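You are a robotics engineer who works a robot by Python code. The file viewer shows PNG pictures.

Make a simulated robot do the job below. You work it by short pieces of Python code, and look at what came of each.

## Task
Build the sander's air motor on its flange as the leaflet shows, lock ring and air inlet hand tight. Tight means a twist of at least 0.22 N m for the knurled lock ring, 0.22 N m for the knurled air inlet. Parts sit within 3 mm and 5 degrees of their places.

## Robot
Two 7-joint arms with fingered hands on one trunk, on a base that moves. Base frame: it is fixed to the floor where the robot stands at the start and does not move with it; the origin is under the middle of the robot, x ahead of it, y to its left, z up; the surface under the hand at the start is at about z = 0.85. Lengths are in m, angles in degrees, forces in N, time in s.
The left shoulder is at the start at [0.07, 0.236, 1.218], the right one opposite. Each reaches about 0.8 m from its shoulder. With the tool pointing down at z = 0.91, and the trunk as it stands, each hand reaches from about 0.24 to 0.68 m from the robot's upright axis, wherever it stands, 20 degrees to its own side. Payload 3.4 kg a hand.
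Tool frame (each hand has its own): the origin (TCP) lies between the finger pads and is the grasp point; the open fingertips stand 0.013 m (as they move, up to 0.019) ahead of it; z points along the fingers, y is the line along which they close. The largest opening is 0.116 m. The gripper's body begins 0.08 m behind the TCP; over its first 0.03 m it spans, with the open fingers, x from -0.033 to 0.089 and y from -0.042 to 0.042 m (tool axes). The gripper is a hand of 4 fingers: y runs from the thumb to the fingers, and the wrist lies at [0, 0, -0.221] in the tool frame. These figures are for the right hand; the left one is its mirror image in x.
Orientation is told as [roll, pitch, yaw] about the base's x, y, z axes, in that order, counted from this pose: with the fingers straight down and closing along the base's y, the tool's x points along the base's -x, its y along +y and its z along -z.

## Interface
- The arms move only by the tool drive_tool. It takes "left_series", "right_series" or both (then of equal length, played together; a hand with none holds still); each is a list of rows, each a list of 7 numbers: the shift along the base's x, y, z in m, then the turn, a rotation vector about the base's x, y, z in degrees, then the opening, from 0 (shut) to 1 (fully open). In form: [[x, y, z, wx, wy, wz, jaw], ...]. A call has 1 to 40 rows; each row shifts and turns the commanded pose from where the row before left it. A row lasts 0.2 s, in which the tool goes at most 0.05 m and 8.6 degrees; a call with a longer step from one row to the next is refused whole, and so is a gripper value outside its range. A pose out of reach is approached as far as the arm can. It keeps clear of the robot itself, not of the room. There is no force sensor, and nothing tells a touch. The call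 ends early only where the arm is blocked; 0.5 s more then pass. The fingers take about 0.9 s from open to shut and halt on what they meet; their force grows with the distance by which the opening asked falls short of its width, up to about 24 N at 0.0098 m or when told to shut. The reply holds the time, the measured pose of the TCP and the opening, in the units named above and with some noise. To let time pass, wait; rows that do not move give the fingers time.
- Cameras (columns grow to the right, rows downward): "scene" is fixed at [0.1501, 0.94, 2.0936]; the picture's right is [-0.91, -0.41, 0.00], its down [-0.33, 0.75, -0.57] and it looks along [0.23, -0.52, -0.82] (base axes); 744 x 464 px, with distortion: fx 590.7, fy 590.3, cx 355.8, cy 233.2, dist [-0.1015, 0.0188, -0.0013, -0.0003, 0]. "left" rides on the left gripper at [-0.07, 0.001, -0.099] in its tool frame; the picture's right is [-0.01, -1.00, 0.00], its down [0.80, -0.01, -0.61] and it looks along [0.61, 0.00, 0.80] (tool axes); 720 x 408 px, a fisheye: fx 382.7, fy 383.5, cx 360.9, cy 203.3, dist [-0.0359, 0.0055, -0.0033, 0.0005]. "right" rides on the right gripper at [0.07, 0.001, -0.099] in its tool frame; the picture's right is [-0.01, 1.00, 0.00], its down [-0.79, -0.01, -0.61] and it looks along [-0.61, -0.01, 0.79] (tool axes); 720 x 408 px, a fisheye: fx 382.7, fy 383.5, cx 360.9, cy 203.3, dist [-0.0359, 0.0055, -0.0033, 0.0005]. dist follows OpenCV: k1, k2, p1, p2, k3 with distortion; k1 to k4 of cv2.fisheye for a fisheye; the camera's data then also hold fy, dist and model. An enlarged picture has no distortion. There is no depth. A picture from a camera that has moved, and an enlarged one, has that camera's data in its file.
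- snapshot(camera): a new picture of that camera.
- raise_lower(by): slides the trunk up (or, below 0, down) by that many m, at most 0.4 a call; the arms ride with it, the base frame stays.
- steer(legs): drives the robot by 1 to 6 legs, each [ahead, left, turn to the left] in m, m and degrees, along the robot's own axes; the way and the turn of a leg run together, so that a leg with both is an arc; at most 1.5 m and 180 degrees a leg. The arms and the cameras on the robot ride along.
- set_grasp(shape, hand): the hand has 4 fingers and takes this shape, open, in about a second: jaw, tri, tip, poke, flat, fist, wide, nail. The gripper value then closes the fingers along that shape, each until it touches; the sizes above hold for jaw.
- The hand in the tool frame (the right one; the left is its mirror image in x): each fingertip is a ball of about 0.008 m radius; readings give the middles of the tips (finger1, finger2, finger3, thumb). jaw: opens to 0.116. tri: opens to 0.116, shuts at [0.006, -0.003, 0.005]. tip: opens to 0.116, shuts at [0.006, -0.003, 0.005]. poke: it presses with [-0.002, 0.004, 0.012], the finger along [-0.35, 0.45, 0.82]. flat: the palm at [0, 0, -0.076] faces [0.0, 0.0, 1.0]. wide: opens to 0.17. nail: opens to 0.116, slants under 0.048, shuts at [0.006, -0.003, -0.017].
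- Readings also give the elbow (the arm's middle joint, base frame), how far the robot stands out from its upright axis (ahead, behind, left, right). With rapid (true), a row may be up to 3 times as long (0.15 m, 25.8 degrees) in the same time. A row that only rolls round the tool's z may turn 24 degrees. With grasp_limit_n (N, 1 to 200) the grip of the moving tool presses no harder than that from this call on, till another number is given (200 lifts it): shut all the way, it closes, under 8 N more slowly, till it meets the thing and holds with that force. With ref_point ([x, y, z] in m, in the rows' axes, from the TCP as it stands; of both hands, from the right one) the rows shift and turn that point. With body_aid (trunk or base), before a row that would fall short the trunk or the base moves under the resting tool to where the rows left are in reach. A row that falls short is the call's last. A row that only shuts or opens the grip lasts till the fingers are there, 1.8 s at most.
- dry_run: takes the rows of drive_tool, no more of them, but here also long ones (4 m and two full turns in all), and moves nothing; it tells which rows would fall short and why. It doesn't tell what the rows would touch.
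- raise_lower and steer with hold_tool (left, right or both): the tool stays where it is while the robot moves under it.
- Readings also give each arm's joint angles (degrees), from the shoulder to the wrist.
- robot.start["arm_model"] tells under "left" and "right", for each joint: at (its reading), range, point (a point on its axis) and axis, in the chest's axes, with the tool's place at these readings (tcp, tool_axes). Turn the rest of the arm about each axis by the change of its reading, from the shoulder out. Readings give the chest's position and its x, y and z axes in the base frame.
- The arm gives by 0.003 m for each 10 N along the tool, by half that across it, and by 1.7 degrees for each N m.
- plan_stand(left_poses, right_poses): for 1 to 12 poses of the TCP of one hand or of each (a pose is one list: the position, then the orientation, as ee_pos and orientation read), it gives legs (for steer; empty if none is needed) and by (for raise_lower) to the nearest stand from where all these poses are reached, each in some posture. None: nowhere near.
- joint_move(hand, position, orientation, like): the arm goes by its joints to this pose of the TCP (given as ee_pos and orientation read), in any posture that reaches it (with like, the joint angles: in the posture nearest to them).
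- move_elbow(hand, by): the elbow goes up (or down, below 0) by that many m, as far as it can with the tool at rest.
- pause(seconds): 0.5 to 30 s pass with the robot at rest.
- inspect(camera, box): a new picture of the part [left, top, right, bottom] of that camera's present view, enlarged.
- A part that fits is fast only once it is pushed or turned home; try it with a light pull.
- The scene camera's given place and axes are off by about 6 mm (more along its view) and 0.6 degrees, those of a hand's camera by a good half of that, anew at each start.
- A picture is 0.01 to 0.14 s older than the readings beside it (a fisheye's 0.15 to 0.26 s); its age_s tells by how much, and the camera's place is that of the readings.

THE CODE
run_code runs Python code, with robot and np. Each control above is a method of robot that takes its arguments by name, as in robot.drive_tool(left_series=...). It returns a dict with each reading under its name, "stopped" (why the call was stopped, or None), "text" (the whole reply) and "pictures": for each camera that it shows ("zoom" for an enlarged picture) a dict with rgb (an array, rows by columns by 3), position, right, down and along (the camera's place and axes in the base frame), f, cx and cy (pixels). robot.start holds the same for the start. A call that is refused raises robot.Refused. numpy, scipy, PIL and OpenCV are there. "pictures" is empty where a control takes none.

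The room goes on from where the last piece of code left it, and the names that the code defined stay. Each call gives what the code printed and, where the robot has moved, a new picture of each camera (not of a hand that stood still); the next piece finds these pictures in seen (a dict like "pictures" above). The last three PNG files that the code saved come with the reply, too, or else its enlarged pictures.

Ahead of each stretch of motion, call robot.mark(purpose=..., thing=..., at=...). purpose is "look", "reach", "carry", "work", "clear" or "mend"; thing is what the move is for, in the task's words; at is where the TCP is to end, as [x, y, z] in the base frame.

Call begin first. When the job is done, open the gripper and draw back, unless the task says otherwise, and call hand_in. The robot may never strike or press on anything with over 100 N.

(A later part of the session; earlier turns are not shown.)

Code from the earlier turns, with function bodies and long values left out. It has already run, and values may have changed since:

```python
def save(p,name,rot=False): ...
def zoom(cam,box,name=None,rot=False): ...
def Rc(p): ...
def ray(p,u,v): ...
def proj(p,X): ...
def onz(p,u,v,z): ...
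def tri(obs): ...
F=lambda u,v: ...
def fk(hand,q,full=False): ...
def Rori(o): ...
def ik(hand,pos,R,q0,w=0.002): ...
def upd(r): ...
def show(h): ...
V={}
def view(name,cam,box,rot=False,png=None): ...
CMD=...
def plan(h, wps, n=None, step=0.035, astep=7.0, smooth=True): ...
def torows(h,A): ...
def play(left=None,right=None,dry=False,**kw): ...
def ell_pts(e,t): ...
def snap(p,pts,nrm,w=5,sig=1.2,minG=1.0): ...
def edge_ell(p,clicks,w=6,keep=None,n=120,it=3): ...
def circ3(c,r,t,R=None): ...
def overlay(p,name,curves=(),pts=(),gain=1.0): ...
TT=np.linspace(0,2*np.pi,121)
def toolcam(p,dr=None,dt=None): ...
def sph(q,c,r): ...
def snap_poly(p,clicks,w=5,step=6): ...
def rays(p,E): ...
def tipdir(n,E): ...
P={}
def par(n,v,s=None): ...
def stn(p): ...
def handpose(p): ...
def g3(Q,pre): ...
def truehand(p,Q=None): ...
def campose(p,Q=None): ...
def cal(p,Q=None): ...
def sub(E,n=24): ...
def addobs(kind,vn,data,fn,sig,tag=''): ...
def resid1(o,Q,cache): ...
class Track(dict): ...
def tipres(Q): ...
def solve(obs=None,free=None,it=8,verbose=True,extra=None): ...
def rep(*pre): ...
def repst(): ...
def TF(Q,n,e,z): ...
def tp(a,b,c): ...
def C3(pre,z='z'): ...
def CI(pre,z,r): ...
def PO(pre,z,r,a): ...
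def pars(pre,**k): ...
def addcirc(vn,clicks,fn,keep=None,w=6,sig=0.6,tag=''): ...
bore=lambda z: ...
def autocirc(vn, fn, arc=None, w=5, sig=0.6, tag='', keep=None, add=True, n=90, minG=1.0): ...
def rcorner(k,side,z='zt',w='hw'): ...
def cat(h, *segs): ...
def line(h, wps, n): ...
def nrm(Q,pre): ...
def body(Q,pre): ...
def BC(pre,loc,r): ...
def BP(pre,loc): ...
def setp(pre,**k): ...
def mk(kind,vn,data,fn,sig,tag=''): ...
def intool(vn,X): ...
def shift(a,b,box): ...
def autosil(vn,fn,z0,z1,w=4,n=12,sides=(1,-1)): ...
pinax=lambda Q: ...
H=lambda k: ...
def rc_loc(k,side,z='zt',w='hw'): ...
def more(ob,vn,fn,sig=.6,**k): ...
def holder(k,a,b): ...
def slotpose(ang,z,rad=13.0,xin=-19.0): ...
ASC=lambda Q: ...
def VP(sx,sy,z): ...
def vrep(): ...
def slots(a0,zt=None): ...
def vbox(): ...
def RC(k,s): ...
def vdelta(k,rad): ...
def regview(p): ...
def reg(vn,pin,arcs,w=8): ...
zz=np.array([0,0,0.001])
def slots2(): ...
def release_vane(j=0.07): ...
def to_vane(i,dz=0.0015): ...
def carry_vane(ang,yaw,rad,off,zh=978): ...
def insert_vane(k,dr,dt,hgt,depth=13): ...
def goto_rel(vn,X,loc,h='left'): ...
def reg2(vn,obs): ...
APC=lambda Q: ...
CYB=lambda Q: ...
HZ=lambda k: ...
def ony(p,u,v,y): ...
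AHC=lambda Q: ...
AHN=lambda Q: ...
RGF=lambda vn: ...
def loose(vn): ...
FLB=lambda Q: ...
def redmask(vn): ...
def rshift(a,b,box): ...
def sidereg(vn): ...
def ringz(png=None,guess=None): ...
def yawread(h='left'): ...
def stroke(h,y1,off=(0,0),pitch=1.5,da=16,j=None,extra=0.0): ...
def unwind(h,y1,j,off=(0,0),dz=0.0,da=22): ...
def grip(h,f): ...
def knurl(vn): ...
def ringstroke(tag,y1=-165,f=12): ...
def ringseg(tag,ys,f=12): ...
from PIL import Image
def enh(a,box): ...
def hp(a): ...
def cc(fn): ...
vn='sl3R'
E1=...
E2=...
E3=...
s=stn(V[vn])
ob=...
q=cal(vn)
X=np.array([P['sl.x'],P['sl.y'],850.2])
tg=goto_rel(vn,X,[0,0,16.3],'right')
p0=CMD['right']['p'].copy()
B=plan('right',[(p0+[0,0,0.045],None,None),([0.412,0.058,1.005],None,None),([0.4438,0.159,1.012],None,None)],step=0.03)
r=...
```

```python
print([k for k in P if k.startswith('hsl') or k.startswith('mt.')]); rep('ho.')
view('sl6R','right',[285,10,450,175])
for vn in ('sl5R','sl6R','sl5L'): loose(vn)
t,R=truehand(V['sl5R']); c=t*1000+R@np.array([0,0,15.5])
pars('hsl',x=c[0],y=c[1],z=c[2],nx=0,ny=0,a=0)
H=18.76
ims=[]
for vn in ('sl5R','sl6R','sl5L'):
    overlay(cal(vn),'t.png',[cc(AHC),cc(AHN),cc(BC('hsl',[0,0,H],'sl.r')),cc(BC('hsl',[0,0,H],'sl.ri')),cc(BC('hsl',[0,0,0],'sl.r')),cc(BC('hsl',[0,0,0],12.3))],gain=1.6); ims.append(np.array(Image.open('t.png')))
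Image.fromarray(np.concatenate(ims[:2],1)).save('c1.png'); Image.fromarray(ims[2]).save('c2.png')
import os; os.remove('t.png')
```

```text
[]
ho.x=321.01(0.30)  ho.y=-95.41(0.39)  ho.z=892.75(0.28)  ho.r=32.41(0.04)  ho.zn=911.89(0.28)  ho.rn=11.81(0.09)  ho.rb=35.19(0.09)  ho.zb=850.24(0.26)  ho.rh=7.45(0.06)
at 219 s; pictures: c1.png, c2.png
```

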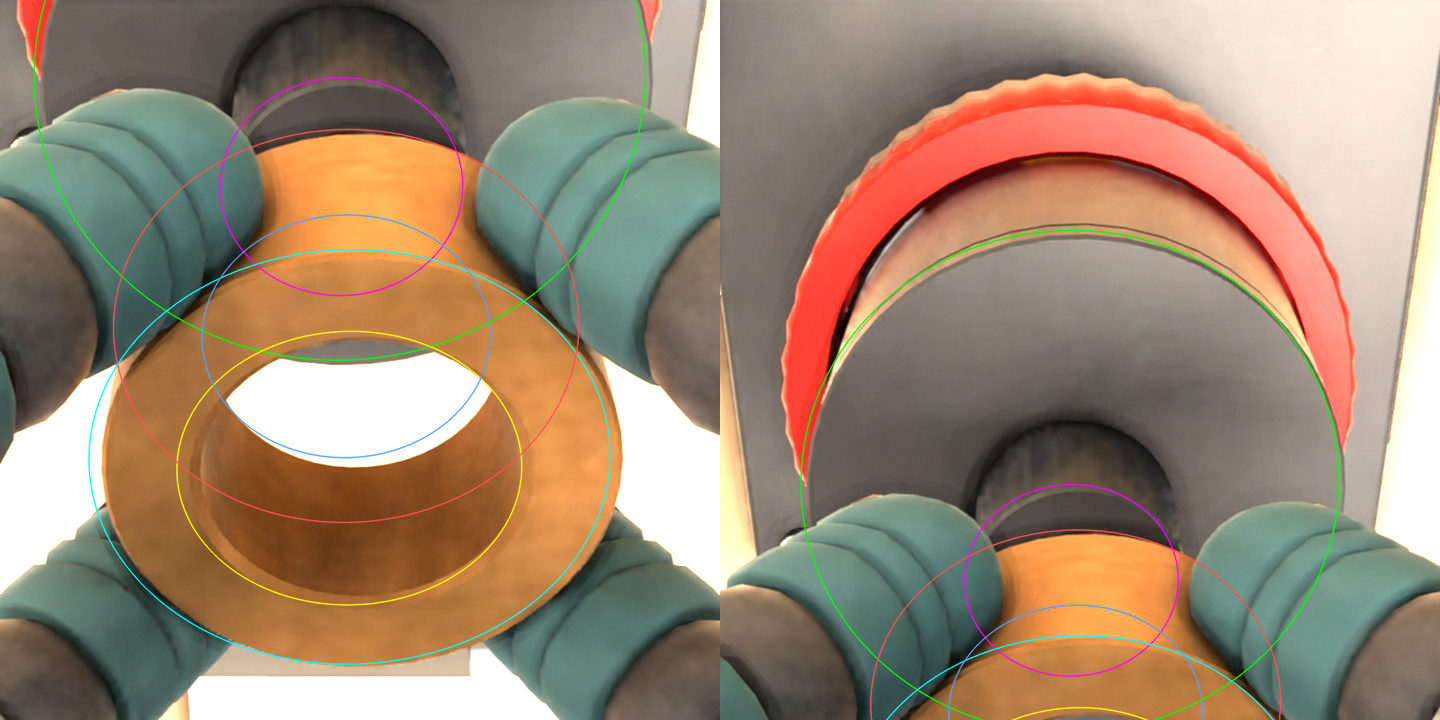

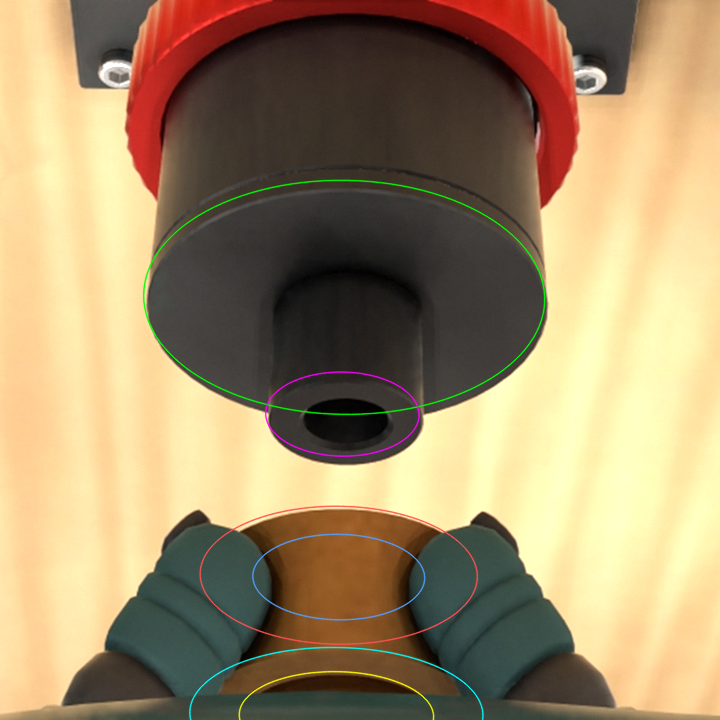

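```python
def arcfit(vn,pts,w=4,n=30,minG=2):
    # edge points along a smooth curve through clicked points
    from scipy.interpolate import splprep,splev
    pts=np.array(pts,float); tck,u=splprep(pts.T,s=0,k=min(3,len(pts)-1)); uu=np.linspace(0,1,n)
    Pp=np.array(splev(uu,tck)).T; T=np.array(splev(uu,tck,der=1)).T; N=np.stack([T[:,1],-T[:,0]],1); N/=np.linalg.norm(N,axis=1)[:,None]
    return snap(V[vn],Pp,N,w,minG=minG)
par('sl.rb',12.3,0.3)
eR={'top':arcfit('sl5R',[(103,470),(125,545),(200,622),(290,657),(362,665),(450,652),(530,615),(600,535),(621,460)]),
    'bot':arcfit('sl5R',[(265,151),(310,138),(360,133),(415,138),(470,155)]),
    'bore':arcfit('sl5R',[(230,408),(280,451),(355,467),(430,451),(486,398)]),
    'inn':arcfit('sl5R',[(250,372),(290,350),(362,337),(430,350),(480,378)]),
    'hfar':arcfit('sl5R',[(290,359),(360,365),(425,359)],n=10)}
eR6={'h':arcfit('sl6R',[(92,440),(112,385),(180,300),(270,250),(358,238),(450,252),(540,305),(600,385),(618,440)],w=5),
     'n':arcfit('sl6R',[(270,530),(305,500),(358,488),(410,500),(448,532)],w=4)}
eL={'h':np.r_[arcfit('sl5L',[(148,310),(165,352),(210,390),(262,410)],n=14),arcfit('sl5L',[(430,412),(490,388),(532,350),(547,310)],n=14)],
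    'n':arcfit('sl5L',[(270,425),(295,453),(347,464),(400,452),(422,426)]),
    'bot':arcfit('sl5L',[(248,526),(290,513),(340,509),(390,514),(432,528)]),
    'inn':arcfit('sl5L',[(280,686),(310,677),(340,675),(370,678),(398,687)],w=3)}
pars('ah2',x=P['ah.x'],y=P['ah.y'],z=P['ah.z'])
ob=[mk('circ','sl5R',eR['top'],BC('hsl',[0,0,H-0.3],'sl.r'),0.8,'top'),mk('circ','sl5R',eR['bot'],BC('hsl',[0,0,0.3],'sl.r'),0.8,'bot'),
    mk('circ','sl5R',eR['bore'],BC('hsl',[0,0,0.8],'sl.rb'),0.8,'bore'),mk('circ','sl5R',eR['inn'],BC('hsl',[0,0,H],'sl.ri'),1.2,'inn'),
    mk('circ','sl5R',eR['hfar'],AHC,0.8,'hfar'),mk('circ','sl6R',eR6['h'],AHC,1.0,'h'),mk('circ','sl6R',eR6['n'],AHN,2,'n'),
    mk('circ','sl5L',eL['h'],AHC,0.8,'hL'),mk('circ','sl5L',eL['n'],AHN,0.8,'nL'),mk('circ','sl5L',eL['bot'],BC('hsl',[0,0,0.3],'sl.r'),0.8,'botL'),mk('circ','sl5L',eL['inn'],BC('hsl',[0,0,H],'sl.ri'),1.5,'innL')]
sR,sL=stn(V['sl5R']),stn(V['sl5L']); print(sR,stn(V['sl6R']),sL)
solve(ob,free=['hsl.x','hsl.y','hsl.z','hsl.n','sl.rb',sR,stn(V['sl6R']),sL]); rep('hsl.','sl.rb',sR,sL)
ims=[]
for vn,ee in (('sl5R',eR),('sl6R',eR6),('sl5L',eL)):
    overlay(cal(vn),'c1.png',[cc(AHC),cc(AHN),cc(BC('hsl',[0,0,H],'sl.r')),cc(BC('hsl',[0,0,H],'sl.ri')),cc(BC('hsl',[0,0,0],'sl.r')),cc(BC('hsl',[0,0,0.8],'sl.rb'))],list(ee.values()),gain=1.6); ims.append(np.array(Image.open('c1.png')))
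Image.fromarray(np.concatenate(ims[:2],1)).save('c1.png'); Image.fromarray(ims[2]).save('c2.png')
print('offset to neck',C3('ah')(P)-C3('hsl')(P), 'in tool',intool('sl5R',C3('hsl')(P)))
```

```text
r@0.4256,0.0911,1.1120 r@0.4256,0.0911,1.1120 l@0.5115,0.4231,1.1320
rms/sig 1.15 bad: ['sl5R:inn:2.2', 'sl5R:hfar:2.1', 'sl6R:h:1.8']
hsl.x=443.46(0.04)  hsl.y=158.56(0.04)  hsl.z=996.60(0.05)  hsl.nx=0.25(0.09)  hsl.ny=0.77(0.08)  hsl.a=0.00(0.00)
sl.rb=12.50(0.02)
r@0.4256,0.0911,1.1120.tx=0.64(0.05)  r@0.4256,0.0911,1.1120.rx=0.10(0.04)  r@0.4256,0.0911,1.1120.ty=-0.31(0.04)  r@0.4256,0.0911,1.1120.ry=0.02(0.04)  r@0.4256,0.0911,1.1120.tz=-1.46(0.06)  r@0.4256,0.0911,1.1120.rz=-0.01(0.15)
l@0.5115,0.4231,1.1320.tx=-0.87(0.51)  l@0.5115,0.4231,1.1320.rx=0.14(0.04)  l@0.5115,0.4231,1.1320.ty=-1.17(0.39)  l@0.5115,0.4231,1.1320.ry=-0.07(0.04)  l@0.5115,0.4231,1.1320.tz=-1.44(0.24)  l@0.5115,0.4231,1.1320.rz=-0.00(0.14)
offset to neck [  0.1614  -0.7797 -43.7604] in tool [ 0.1114  0.9108 14.9497]
at 219 s; pictures: c1.png, c2.png
```

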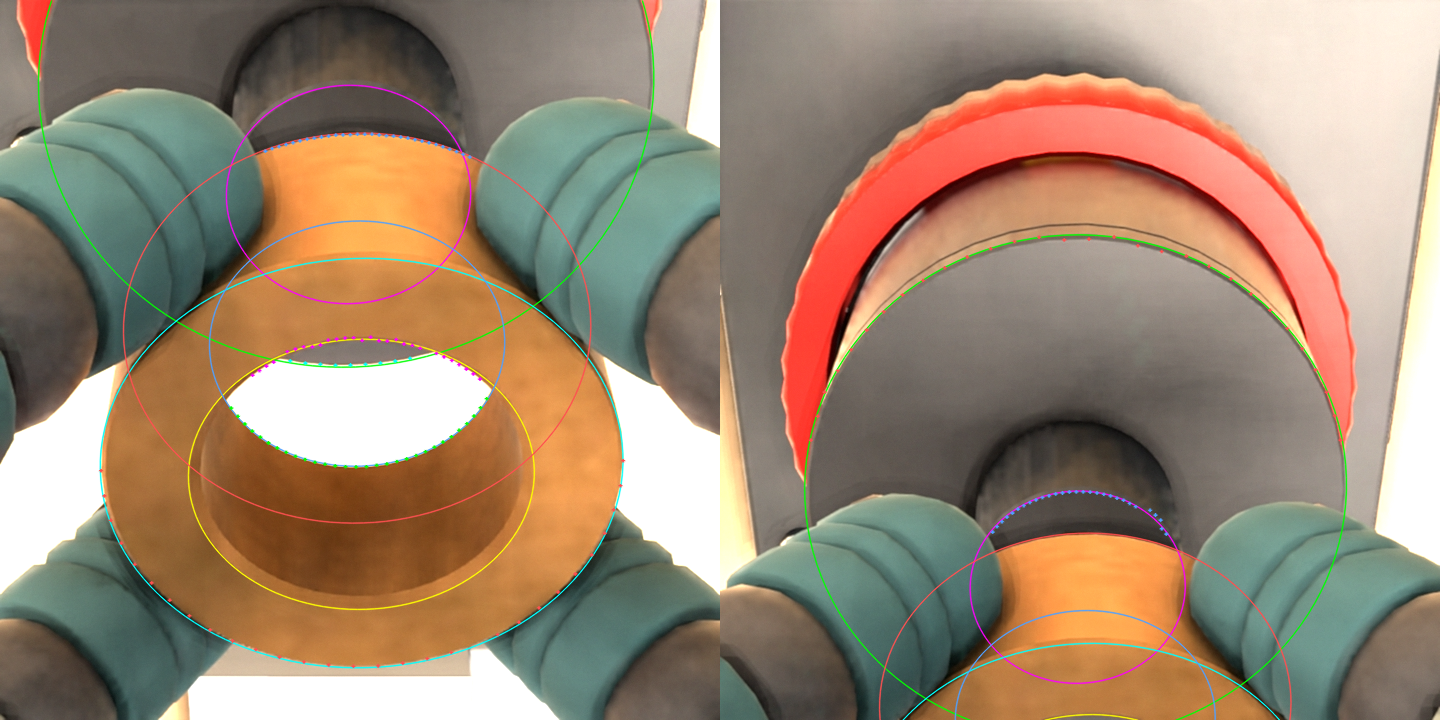

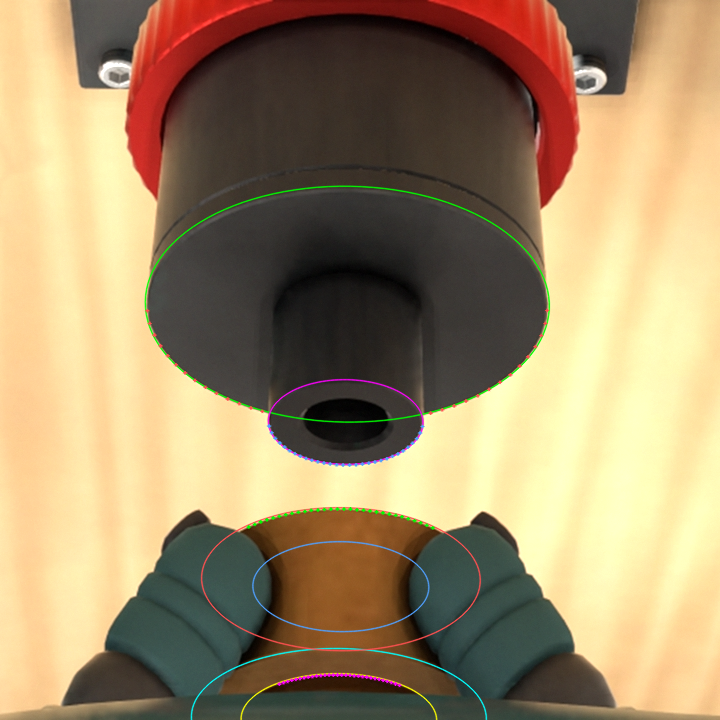

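```python
p0=CMD['right']['p'].copy(); d=np.array([0.16,-0.8,0])/1000
robot.mark(purpose='carry',thing='sleeve',at=[float(x) for x in p0+d-43.8*zz])
B=cat('right',([(p0+d-18*zz,None,None)],dict(n=2)),([(p0+d-30*zz,None,None)],dict(n=3)))
r=play(right=B)
view('sl7R','right',[290,100,450,260],png='c1.png'); view('sl7L','left',[300,280,420,400],png='c2.png')
print(shift(V['sl5R'],V['sl7R'],[200,480,540,680]) if False else '')
```

```text
right [0.4439, 0.1573, 0.9849] [0.0, 0.1, 75.3] gap 0.019 q [87.1, 8.1, -90.4, 108.9, 87.0, -90.2, -64.6] t 220.4
   tips [[0.0187, 0.016, 0.0037], [-0.0193, 0.0169, 0.0026], [-0.0196, -0.0166, 0.0041], [0.019, -0.0146, 0.0045]] chest [0.1275, 0.1005, 1.2211]
   cmd [0.444  0.1582 0.982 ] [ 0.   0.  75.5] err mm [-0.1 -0.9  2.9]
["right joints allow a turn about the tool's z of: [240.0, -100.0]"]
at 220 s; pictures: scene, right, c1.png, c2.png
```

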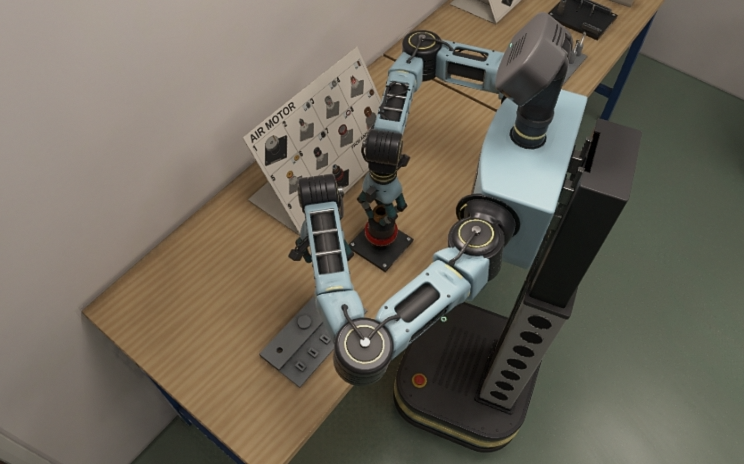

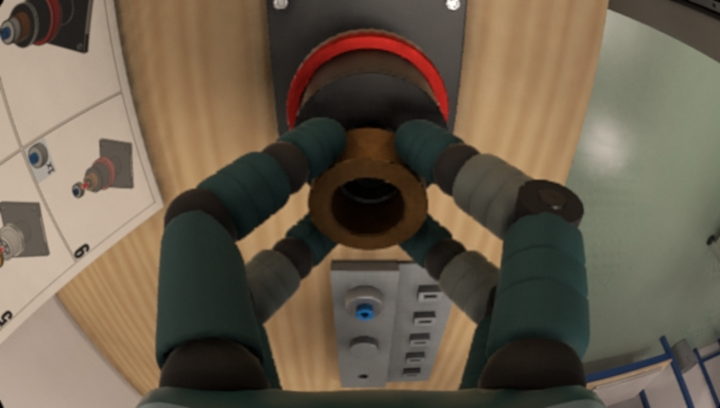

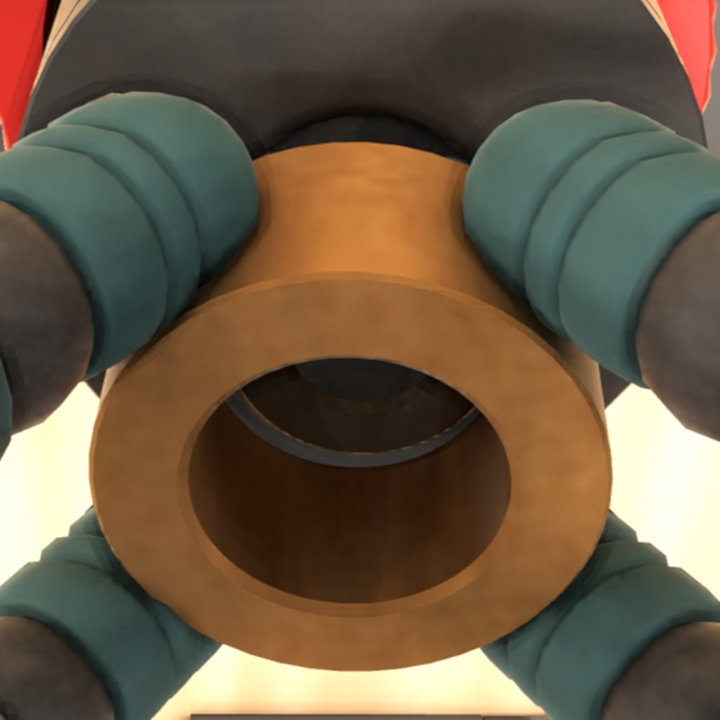

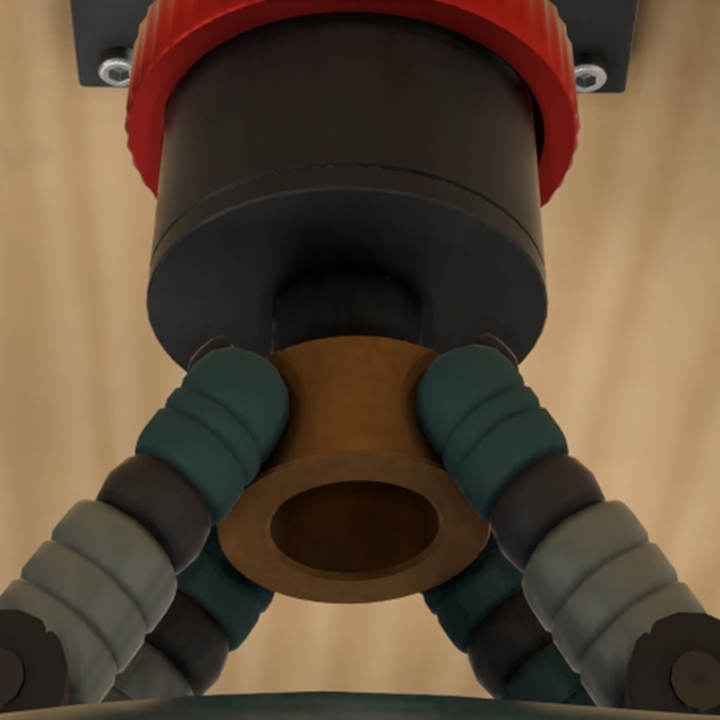

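```python
view('sl8R','right',[280,15,456,191])
for vn in ('sl7R','sl8R','sl7L'): loose(vn)
eR={'top':arcfit('sl7R',[(91,480),(112,552),(190,628),(280,662),(352,670),(440,657),(520,620),(590,545),(611,475)]),
    'bot':arcfit('sl7R',[(260,159),(305,146),(355,142),(410,147),(462,163)]),
    'inn':arcfit('sl7R',[(240,388),(290,365),(352,357),(420,368),(465,394)]),
    'inn2':arcfit('sl7R',[(180,495),(210,558),(280,605),(350,616),(430,600),(495,555),(522,490)],w=3)}
eL={'h':np.r_[arcfit('sl7L',[(150,275),(148,305),(158,338),(180,367)],n=14),arcfit('sl7L',[(522,362),(540,333),(547,300),(544,275)],n=14)],
    'bot':arcfit('sl7L',[(278,352),(315,339),(355,336),(395,339),(430,349)]),
    'top':arcfit('sl7L',[(219,530),(240,565),(295,595),(355,603),(415,594),(468,563),(489,528)]),
    'inn':arcfit('sl7L',[(266,540),(300,571),(355,580),(410,570),(444,540)],w=3)}
setp('hsl',z=969)
sR,sL=stn(V['sl7R']),stn(V['sl7L'])
E8=autocirc('sl8R',AHC,arc=(170,340),w=10,add=False,minG=5)
ob=[mk('circ','sl7R',eR['top'],BC('hsl',[0,0,H-0.3],'sl.r'),0.8,'top'),mk('circ','sl7R',eR['bot'],BC('hsl',[0,0,0.3],'sl.r'),0.8,'bot'),
    mk('circ','sl7R',eR['inn'],BC('hsl',[0,0,H],'sl.ri'),2,'inn'),mk('circ','sl7R',eR['inn2'],BC('hsl',[0,0,H],'sl.ri'),1.2,'inn2'),
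    mk('circ','sl8R',E8,AHC,1.5,'h'),
    mk('circ','sl7L',eL['h'],AHC,0.8,'hL'),mk('circ','sl7L',eL['top'],BC('hsl',[0,0,H-0.3],'sl.r'),0.8,'topL'),mk('circ','sl7L',eL['bot'],BC('hsl',[0,0,0.3],'sl.r'),0.8,'botL'),mk('circ','sl7L',eL['inn'],BC('hsl',[0,0,H],'sl.ri'),1.5,'innL')]
solve(ob,free=['hsl.x','hsl.y','hsl.z','hsl.n',sR,sL]); rep('hsl.',sR,sL)
ims=[]
for vn,ee in (('sl7R',eR),('sl8R',{'a':E8}),('sl7L',eL)):
    overlay(cal(vn),'c1.png',[cc(AHC),cc(AHN),cc(BC('hsl',[0,0,H],'sl.r')),cc(BC('hsl',[0,0,H],'sl.ri')),cc(BC('hsl',[0,0,0],'sl.r')),cc(BC('hsl',[0,0,0.8],'sl.rb'))],list(ee.values()),gain=1.6); ims.append(np.array(Image.open('c1.png')))
Image.fromarray(np.concatenate(ims[:2],1)).save('c1.png'); Image.fromarray(ims[2]).save('c2.png')
print('offset to neck',C3('ah')(P)-C3('hsl')(P), 'in tool',intool('sl7R',C3('hsl')(P)),'normal',body(P,'hsl')[1][:,2]); t,R=truehand(V['sl7R']); print(t*1000,CMD['right']['p']*1000)
p=view('sl9R','right',[330,165,410,225]); Image.fromarray(np.clip((p['rgb']/255.)**0.6*330,0,255).astype(np.uint8)).save('c3.png')
```

```text
rms/sig 0.88 bad: ['sl8R:h:2.3']
hsl.x=444.53(0.05)  hsl.y=158.17(0.04)  hsl.z=971.46(0.06)  hsl.nx=3.14(0.14)  hsl.ny=2.86(0.09)  hsl.a=0.00(0.00)
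r@0.4262,0.0899,1.0851.tx=0.82(0.04)  r@0.4262,0.0899,1.0851.rx=-0.01(0.05)  r@0.4262,0.0899,1.0851.ty=0.94(0.04)  r@0.4262,0.0899,1.0851.ry=0.02(0.05)  r@0.4262,0.0899,1.0851.tz=-1.05(0.09)  r@0.4262,0.0899,1.0851.rz=0.00(0.15)
l@0.5113,0.4234,1.1317.tx=-0.41(0.51)  l@0.5113,0.4234,1.1317.rx=0.02(0.05)  l@0.5113,0.4234,1.1317.ty=-0.21(0.25)  l@0.5113,0.4234,1.1317.ry=-0.05(0.04)  l@0.5113,0.4234,1.1317.tz=-0.66(0.23)  l@0.5113,0.4234,1.1317.rz=-0.01(0.14)
offset to neck [ -0.8998  -0.3918 -18.6202] in tool [ 0.605   0.7392 13.7123] normal [0.0547 0.0498 0.9973]
[445.396  158.5542 985.1686] [443.96 158.2  982.  ]
at 220 s; pictures: c1.png, c2.png, c3.png
```

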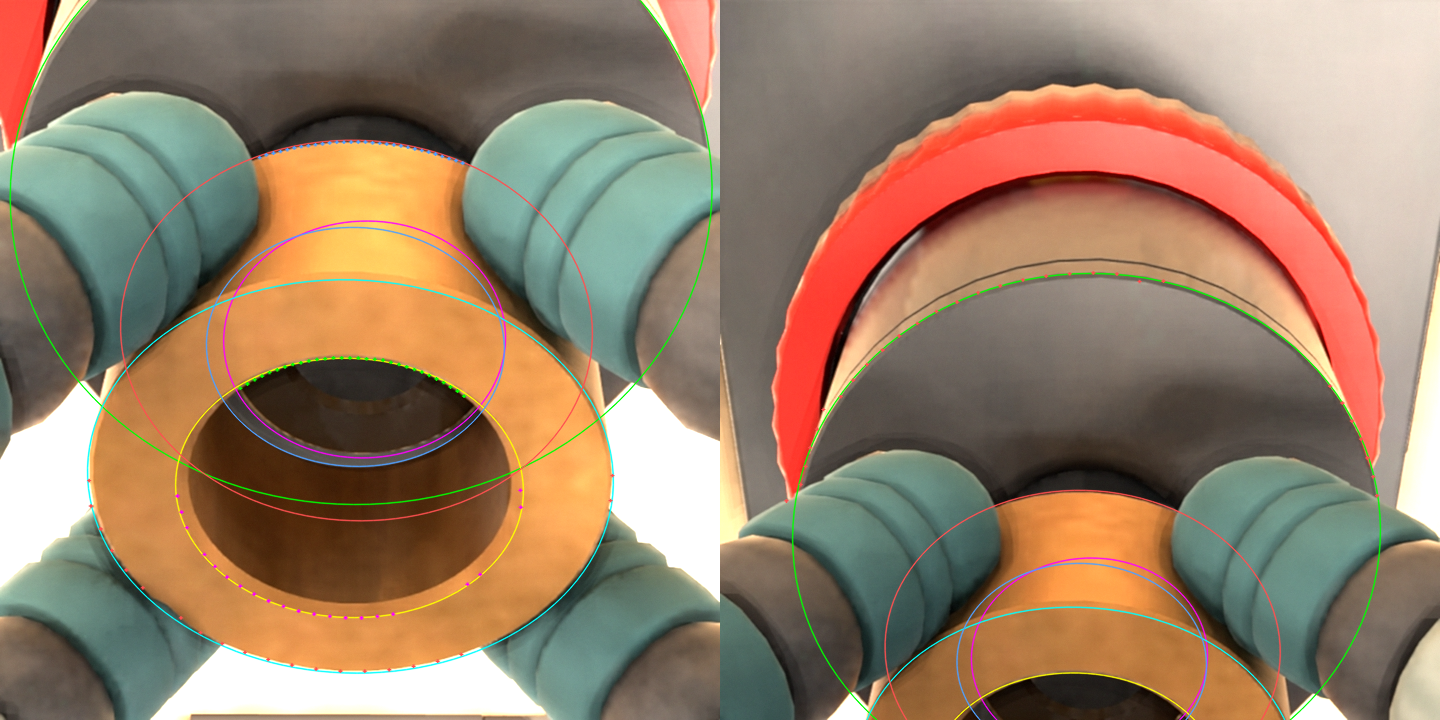

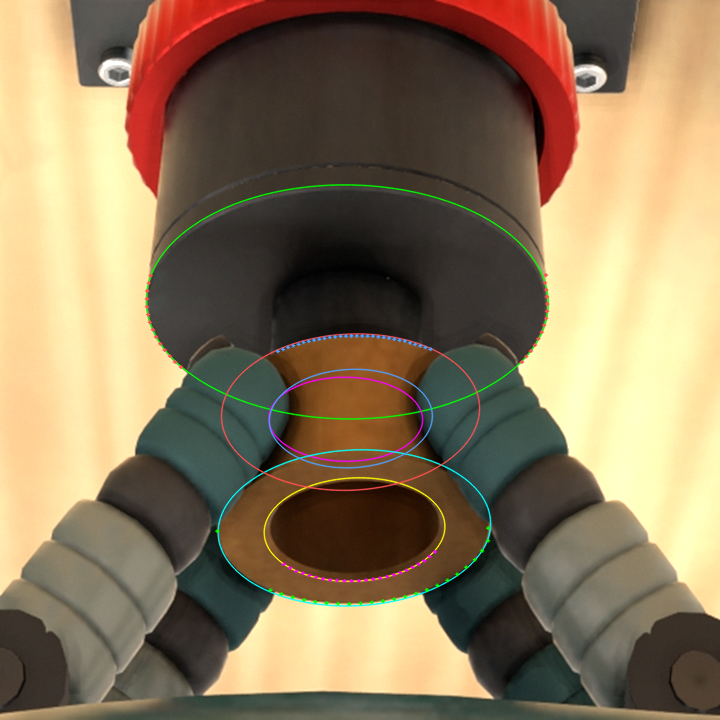

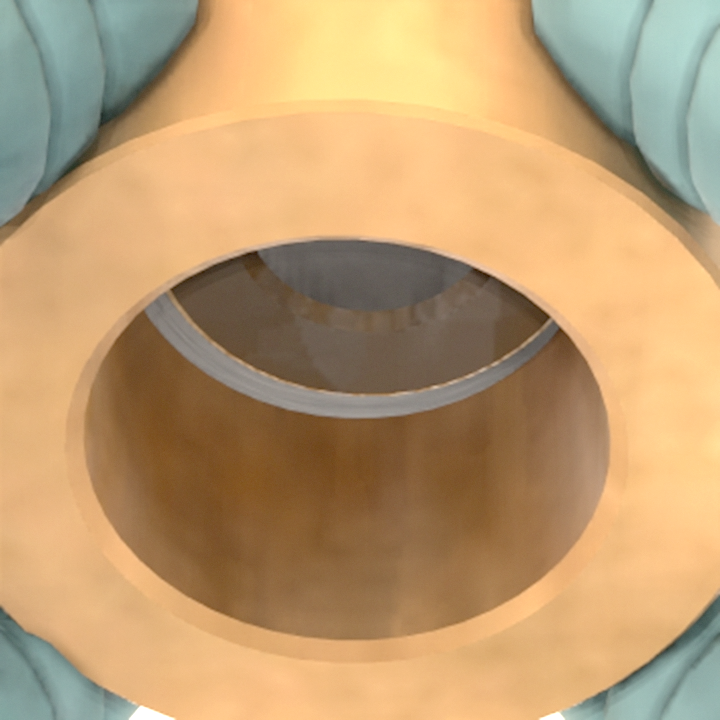

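```python
p0=CMD['right']['p'].copy(); d=np.array([-1.6,-0.9,0])/1000
robot.mark(purpose='carry',thing='sleeve',at=[float(x) for x in p0+d-13*zz])
B=cat('right',([(p0+d*0.6+2*zz,None,None)],dict(n=1)),([(p0+d+2*zz,None,None)],dict(n=1)),([(p0+d-1*zz,None,None)],dict(n=2)))
r=play(right=B)
view('slAR','right',[290,100,450,260],png='c1.png'); view('slAL','left',[300,280,420,400],png='c2.png')
```

```text
right [0.4441, 0.1554, 0.9801] [-0.1, 0.1, 75.4] gap 0.0184 q [86.8, 8.4, -90.9, 109.4, 86.5, -89.8, -64.4] t 221.9
   tips [[0.0187, 0.016, 0.0037], [-0.0193, 0.0185, 0.0046], [-0.0196, -0.0166, 0.0041], [0.019, -0.0146, 0.0045]] chest [0.1279, 0.1006, 1.221]
   cmd [0.4424 0.1573 0.981 ] [ 0.   0.  75.5] err mm [ 1.7 -1.9 -0.9]
["right joints allow a turn about the tool's z of: [240.0, -100.0]"]
at 222 s; pictures: scene, right, c1.png, c2.png
```

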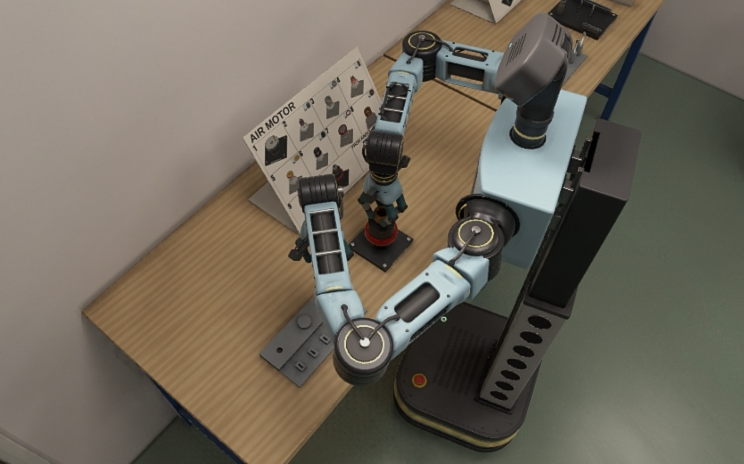

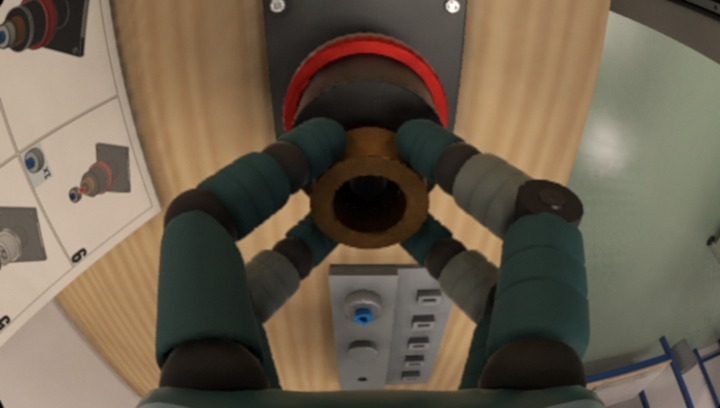

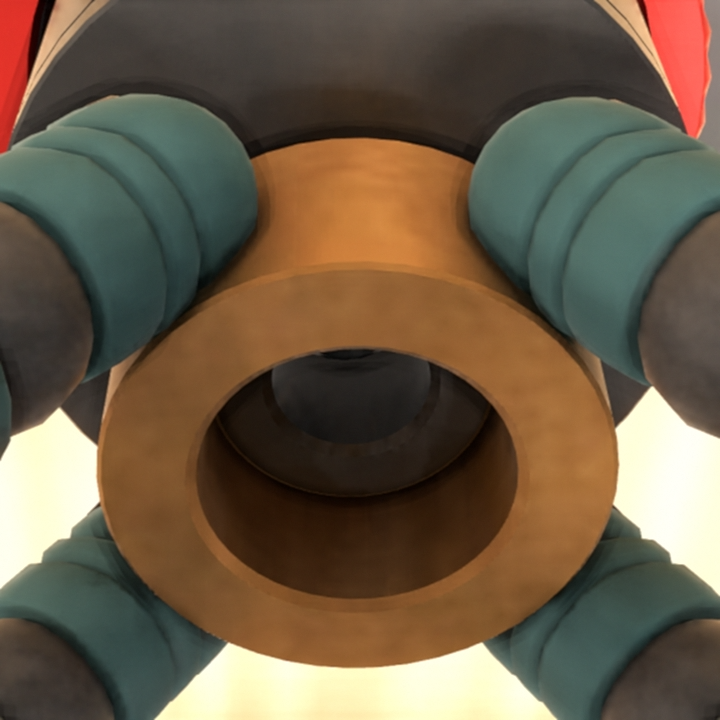

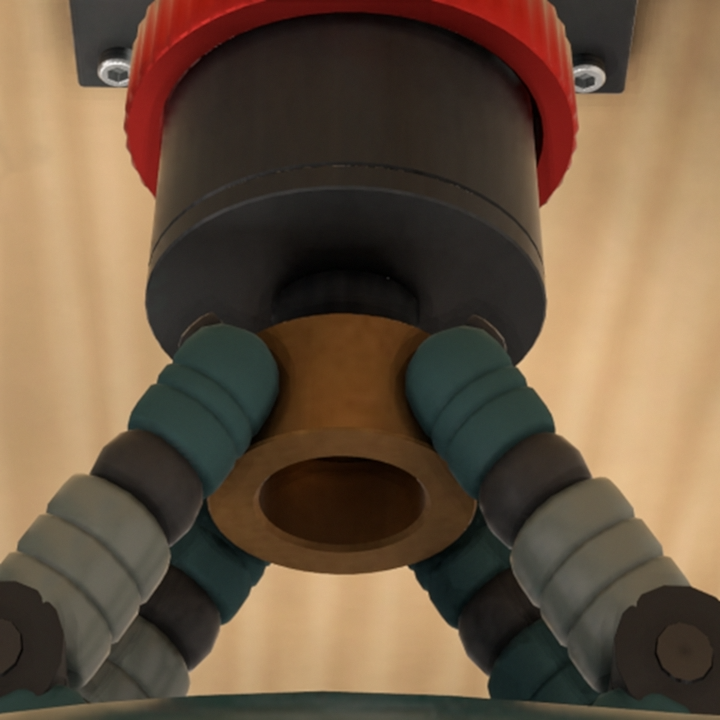

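```python
p0=CMD['right']['p'].copy(); tg=p0+np.array([0.3,0,-14.3])/1000
robot.mark(purpose='carry',thing='sleeve',at=[float(x) for x in tg])
r=play(right=plan('right',[(tg,None,None)],n=4))
view('slBR','right',[290,100,450,260],png='c1.png'); view('slBL','left',[300,280,420,400]); loose('slBL')
overlay(cal('slBL'),'c2.png',[cc(AHC),cc(AHN),cc(lambda Q:(C3('ah')(Q),19.85)),cc(lambda Q:(C3('ah')(Q)+[0,0,H],19.85))],gain=1.6)
```

```text
right [0.4424, 0.1569, 0.9678] [-0.1, 0.0, 75.4] gap 0.0188 q [85.6, 8.4, -92.3, 109.3, 84.8, -88.6, -64.4] t 223.3
   tips [[0.0187, 0.016, 0.0037], [-0.0191, 0.0177, 0.0045], [-0.0196, -0.0166, 0.0041], [0.019, -0.0146, 0.0045]] chest [0.1279, 0.1006, 1.2211]
   cmd [0.4427 0.1573 0.9667] [ 0.   0.  75.5] err mm [-0.3 -0.4  1.1]
["right joints allow a turn about the tool's z of: [240.0, -100.0]"]
at 223 s; pictures: scene, right, c1.png, c2.png
```

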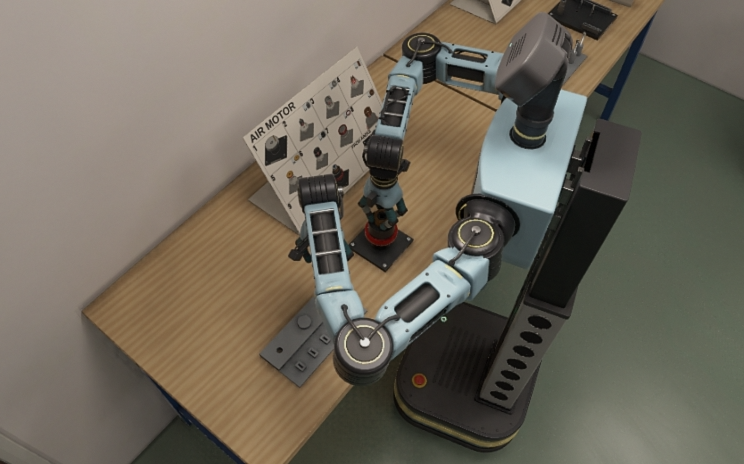

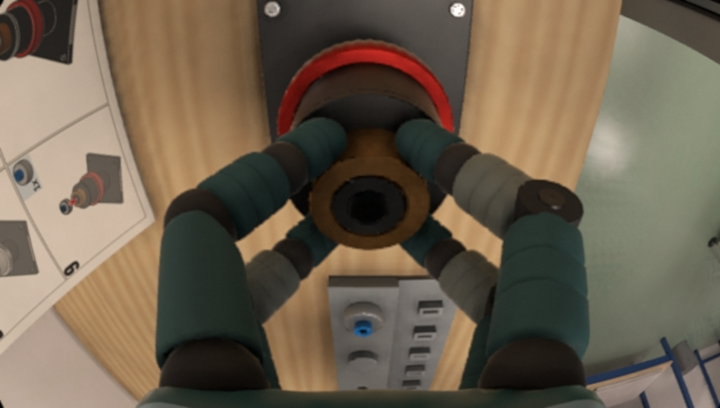

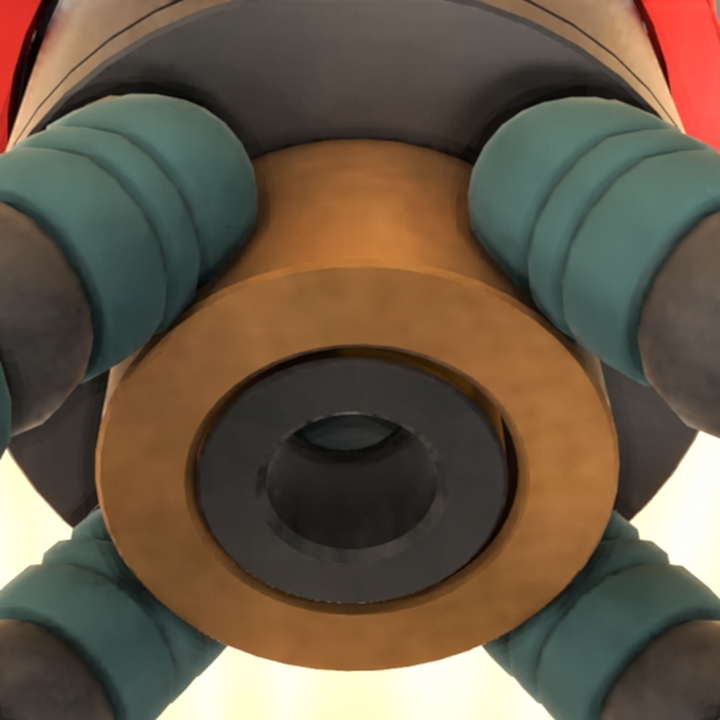

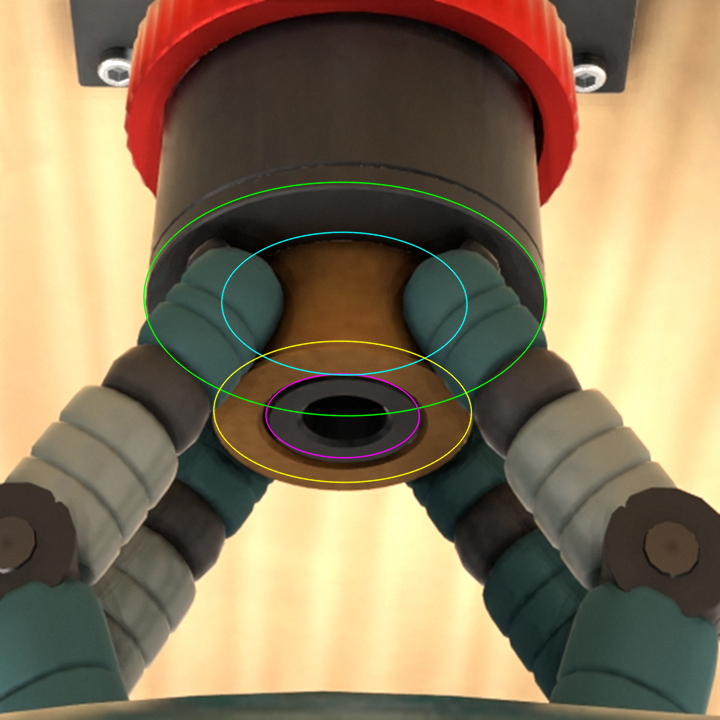

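```python
p0=CMD['right']['p'].copy()
AR=cat('right',([(None,None,0.42)],dict(n=2)),([(p0+55*zz,None,None),([0.45,-0.025,1.035],92,0.6)],{}))
AL=plan('left',[([0.4962,0.3543,0.925],None,0.36)],n=len(AR)-2)
AL=np.r_[[np.r_[CMD['left']['p'],CMD['left']['o'],CMD['left']['j']]]*2,AL]
print(AR.round(3))
r=play(AL,AR,dry=True)
if 'every row' in r['text']:
    robot.mark(purpose='clear',thing='sleeve',at=[0.45,-0.025,1.035])
    r=play(right=AR[:2]) if False else None
    robot.mark(purpose='reach',thing='air inlet',at=[0.4962,0.3543,0.88])
    r=play(AL,AR)
    vn='I2L'; view(vn,'left',[295,75,425,205]); loose(vn); c=C3('inl')(P)/1000
    overlay(cal(vn),'c1.png',[circ3(c,0.008,TT),circ3([c[0],c[1],0.8782],0.017,TT),circ3([c[0],c[1],0.8642],0.017,TT)])
    view('M2R','right',[310,270,430,390],png='c2.png')
```

```text
[[ 0.443  0.157  0.967  0.     0.    75.5    0.21 ]
 [ 0.443  0.157  0.967  0.     0.    75.5    0.42 ]
 [ 0.443  0.157  0.985  0.     0.    75.5    0.42 ]
 [ 0.443  0.15   1.016  0.     0.    76.146  0.427]
 [ 0.444  0.12   1.024  0.     0.    78.904  0.457]
 [ 0.445  0.087  1.027  0.     0.    81.847  0.489]
 [ 0.447  0.055  1.029  0.     0.    84.79   0.521]
 [ 0.448  0.022  1.032  0.     0.    87.733  0.553]
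 [ 0.449 -0.01   1.034  0.     0.    90.676  0.586]
 [ 0.45  -0.025  1.035  0.     0.    92.     0.6  ]]
every row is in reach
left [0.4958, 0.3547, 0.9228] [0.4, -0.3, 75.9] gap 0.0415 q [69.5, 71.7, -84.4, 127.2, -103.6, 83.2, 41.8] t 226.8
   tips [[-0.0197, 0.0297, 0.0046], [0.0181, 0.0303, 0.0058], [0.019, -0.0285, 0.0044], [-0.0189, -0.0289, 0.0054]] chest [0.1278, 0.0998, 1.2258]
   cmd [0.4962 0.3543 0.925 ] [ 0.   0.  75.5] err mm [-0.4  0.4 -2.2]
right [0.4488, -0.0254, 1.0344] [0.0, -0.3, 92.0] gap 0.0686 q [87.5, 49.4, -81.0, 135.1, 93.7, -95.9, -96.1] t 226.8
   tips [[0.0188, 0.0428, 0.0049], [-0.0189, 0.0422, 0.0041], [-0.019, -0.0418, 0.0033], [0.0192, -0.0435, 0.0055]] chest [0.1278, 0.0998, 1.2258]
   cmd [ 0.45  -0.025  1.035] [ 0.  0. 92.] err mm [-1.2 -0.4 -0.6]
["left joints allow a turn about the tool's z of: [210.0, -130.0]", "right joints allow a turn about the tool's z of: [270.0, -70.0]"]
at 227 s; pictures: scene, right, left, c1.png, c2.png
```

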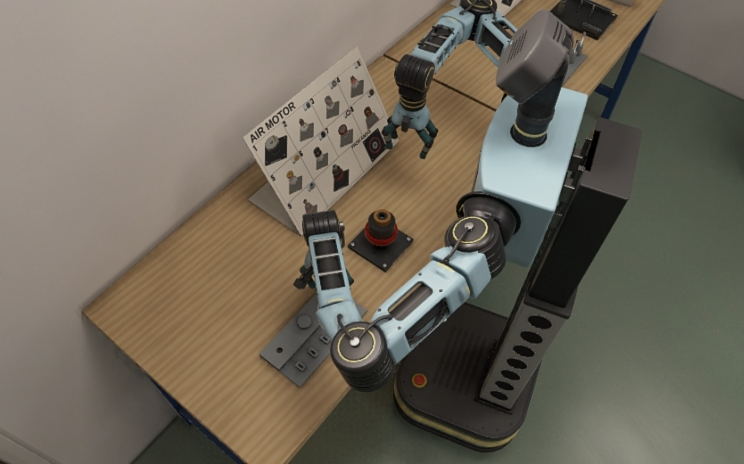

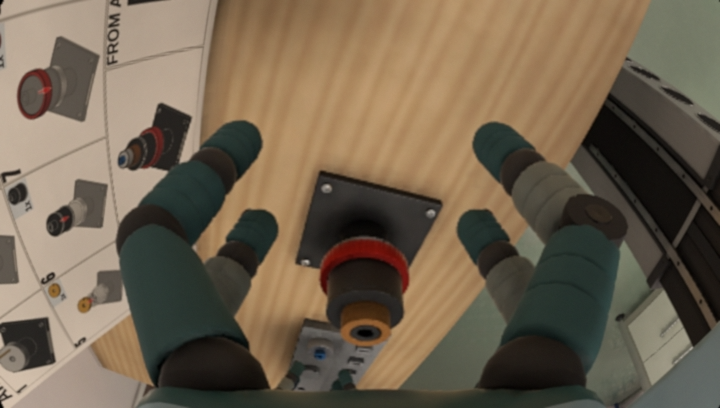

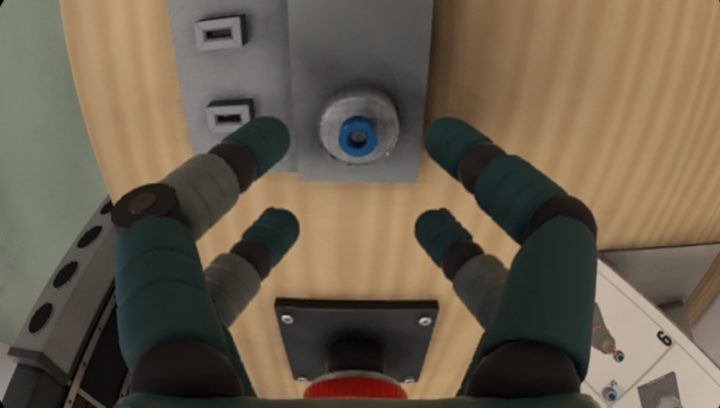

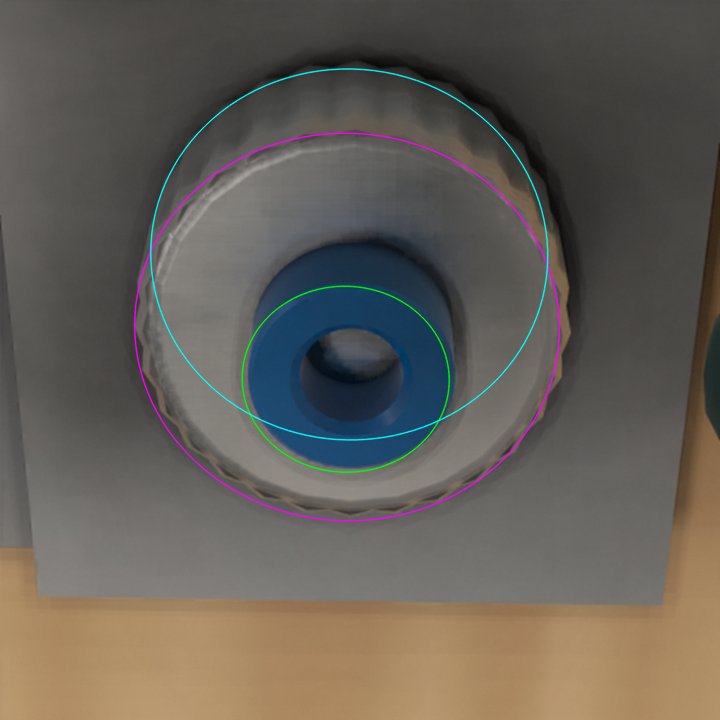

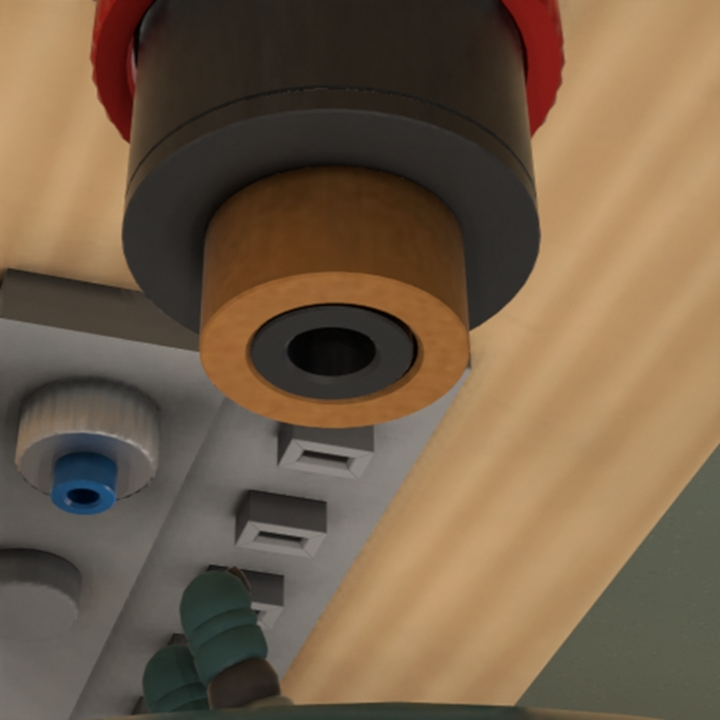

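```python
print([k for k in P if k.startswith('ai.')])
pars('ai',x=P['inl.x'],y=P['inl.y'],z=885.8,r=8.0,rb=17.0,zt=878.2,zb=864.2,rh=4.7)
def bluecirc(vn,**k): return autocirc(vn,CI('ai','z','r'),add=False,**k)
vn='I2L'
EA=arcfit(vn,[(249,375),(262,420),(300,455),(352,467),(405,455),(441,420),(454,375)],w=4)
EB=arcfit(vn,[(175,160),(215,112),(280,74),(352,62),(425,76),(490,118),(530,170)],w=6,n=60)
EC=arcfit(vn,[(139,330),(158,410),(225,482),(290,508),(352,514),(420,506),(490,474),(550,405),(567,330)],w=6,n=80)
view('I3R','right',[300,330,345,372],png='c3.png')
s=stn(V[vn])
ob=[mk('circ',vn,EA,CI('ai','z','r'),0.7,'col'),mk('circ',vn,EB,CI('ai','zb','rb'),2,'bot'),mk('circ',vn,EC,CI('ai','zt','rb'),2,'top')]
for v2,arcs in (('k_in',None),('A_in',None)):
    E=autocirc(v2,CI('ai','z','r'),add=False,w=4,minG=6); ob.append(mk('circ',v2,E,CI('ai','z','r'),0.8,'col'+v2))
E=arcfit('k_in',[(135,290),(175,228),(260,180),(355,166),(450,180),(525,230),(555,285)],w=6,n=60); ob.append(mk('circ','k_in',E,CI('ai','zb','rb'),2,'kb'))
E2=arcfit('k_in',[(143,450),(165,510),(215,556),(280,581)],w=6,n=30); ob.append(mk('circ','k_in',E2,CI('ai','zt','rb'),2,'kt'))
E3=arcfit('k_in',[(450,568),(510,535),(555,485),(574,430)],w=6,n=30); ob.append(mk('circ','k_in',E3,CI('ai','zt','rb'),2,'kt2'))
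solve(ob,free=['ai.x','ai.y','ai.z','ai.r',s+'.t']); rep('ai.',s)
ims=[]
for v2,ee in ((vn,[EA,EB,EC]),('k_in',[E,E2,E3])):
    overlay(cal(v2),'c1.png',[cc(CI('ai','z','r')),cc(CI('ai','zt','rb')),cc(CI('ai','zb','rb')),cc(CI('ai','zt','r'))],ee,gain=1.3); ims.append(np.array(Image.open('c1.png')))
Image.fromarray(np.concatenate(ims,1)).save('c1.png')
X=C3('ai','zb')(P); print(intool(vn,X)); tg=goto_rel(vn,X,[0,0,14.6],'left'); print(tg)
```

```text
[]
rms/sig 1.06 bad: ['k_in:kt:4.7']
ai.x=496.10(0.03)  ai.y=355.92(0.05)  ai.z=886.03(0.05)  ai.r=7.96(0.01)  ai.rb=17.06(0.04)  ai.zt=877.97(0.08)  ai.zb=865.02(0.09)  ai.rh=4.70(0.00)
l@0.5130,0.4219,1.0219.tx=-0.29(0.03)  l@0.5130,0.4219,1.0219.rx=0.00(0.00)  l@0.5130,0.4219,1.0219.ty=0.05(0.09)  l@0.5130,0.4219,1.0219.ry=0.00(0.00)  l@0.5130,0.4219,1.0219.tz=-0.07(0.17)  l@0.5130,0.4219,1.0219.rz=0.00(0.00)
[-1.8141 -0.188  57.7703]
delta mm [  0.4   1.8 -43.2] true-cmd [-0.4 -0.2 -2.2]
[0.4966 0.3561 0.8818]
at 227 s; pictures: c3.png, c1.png
```

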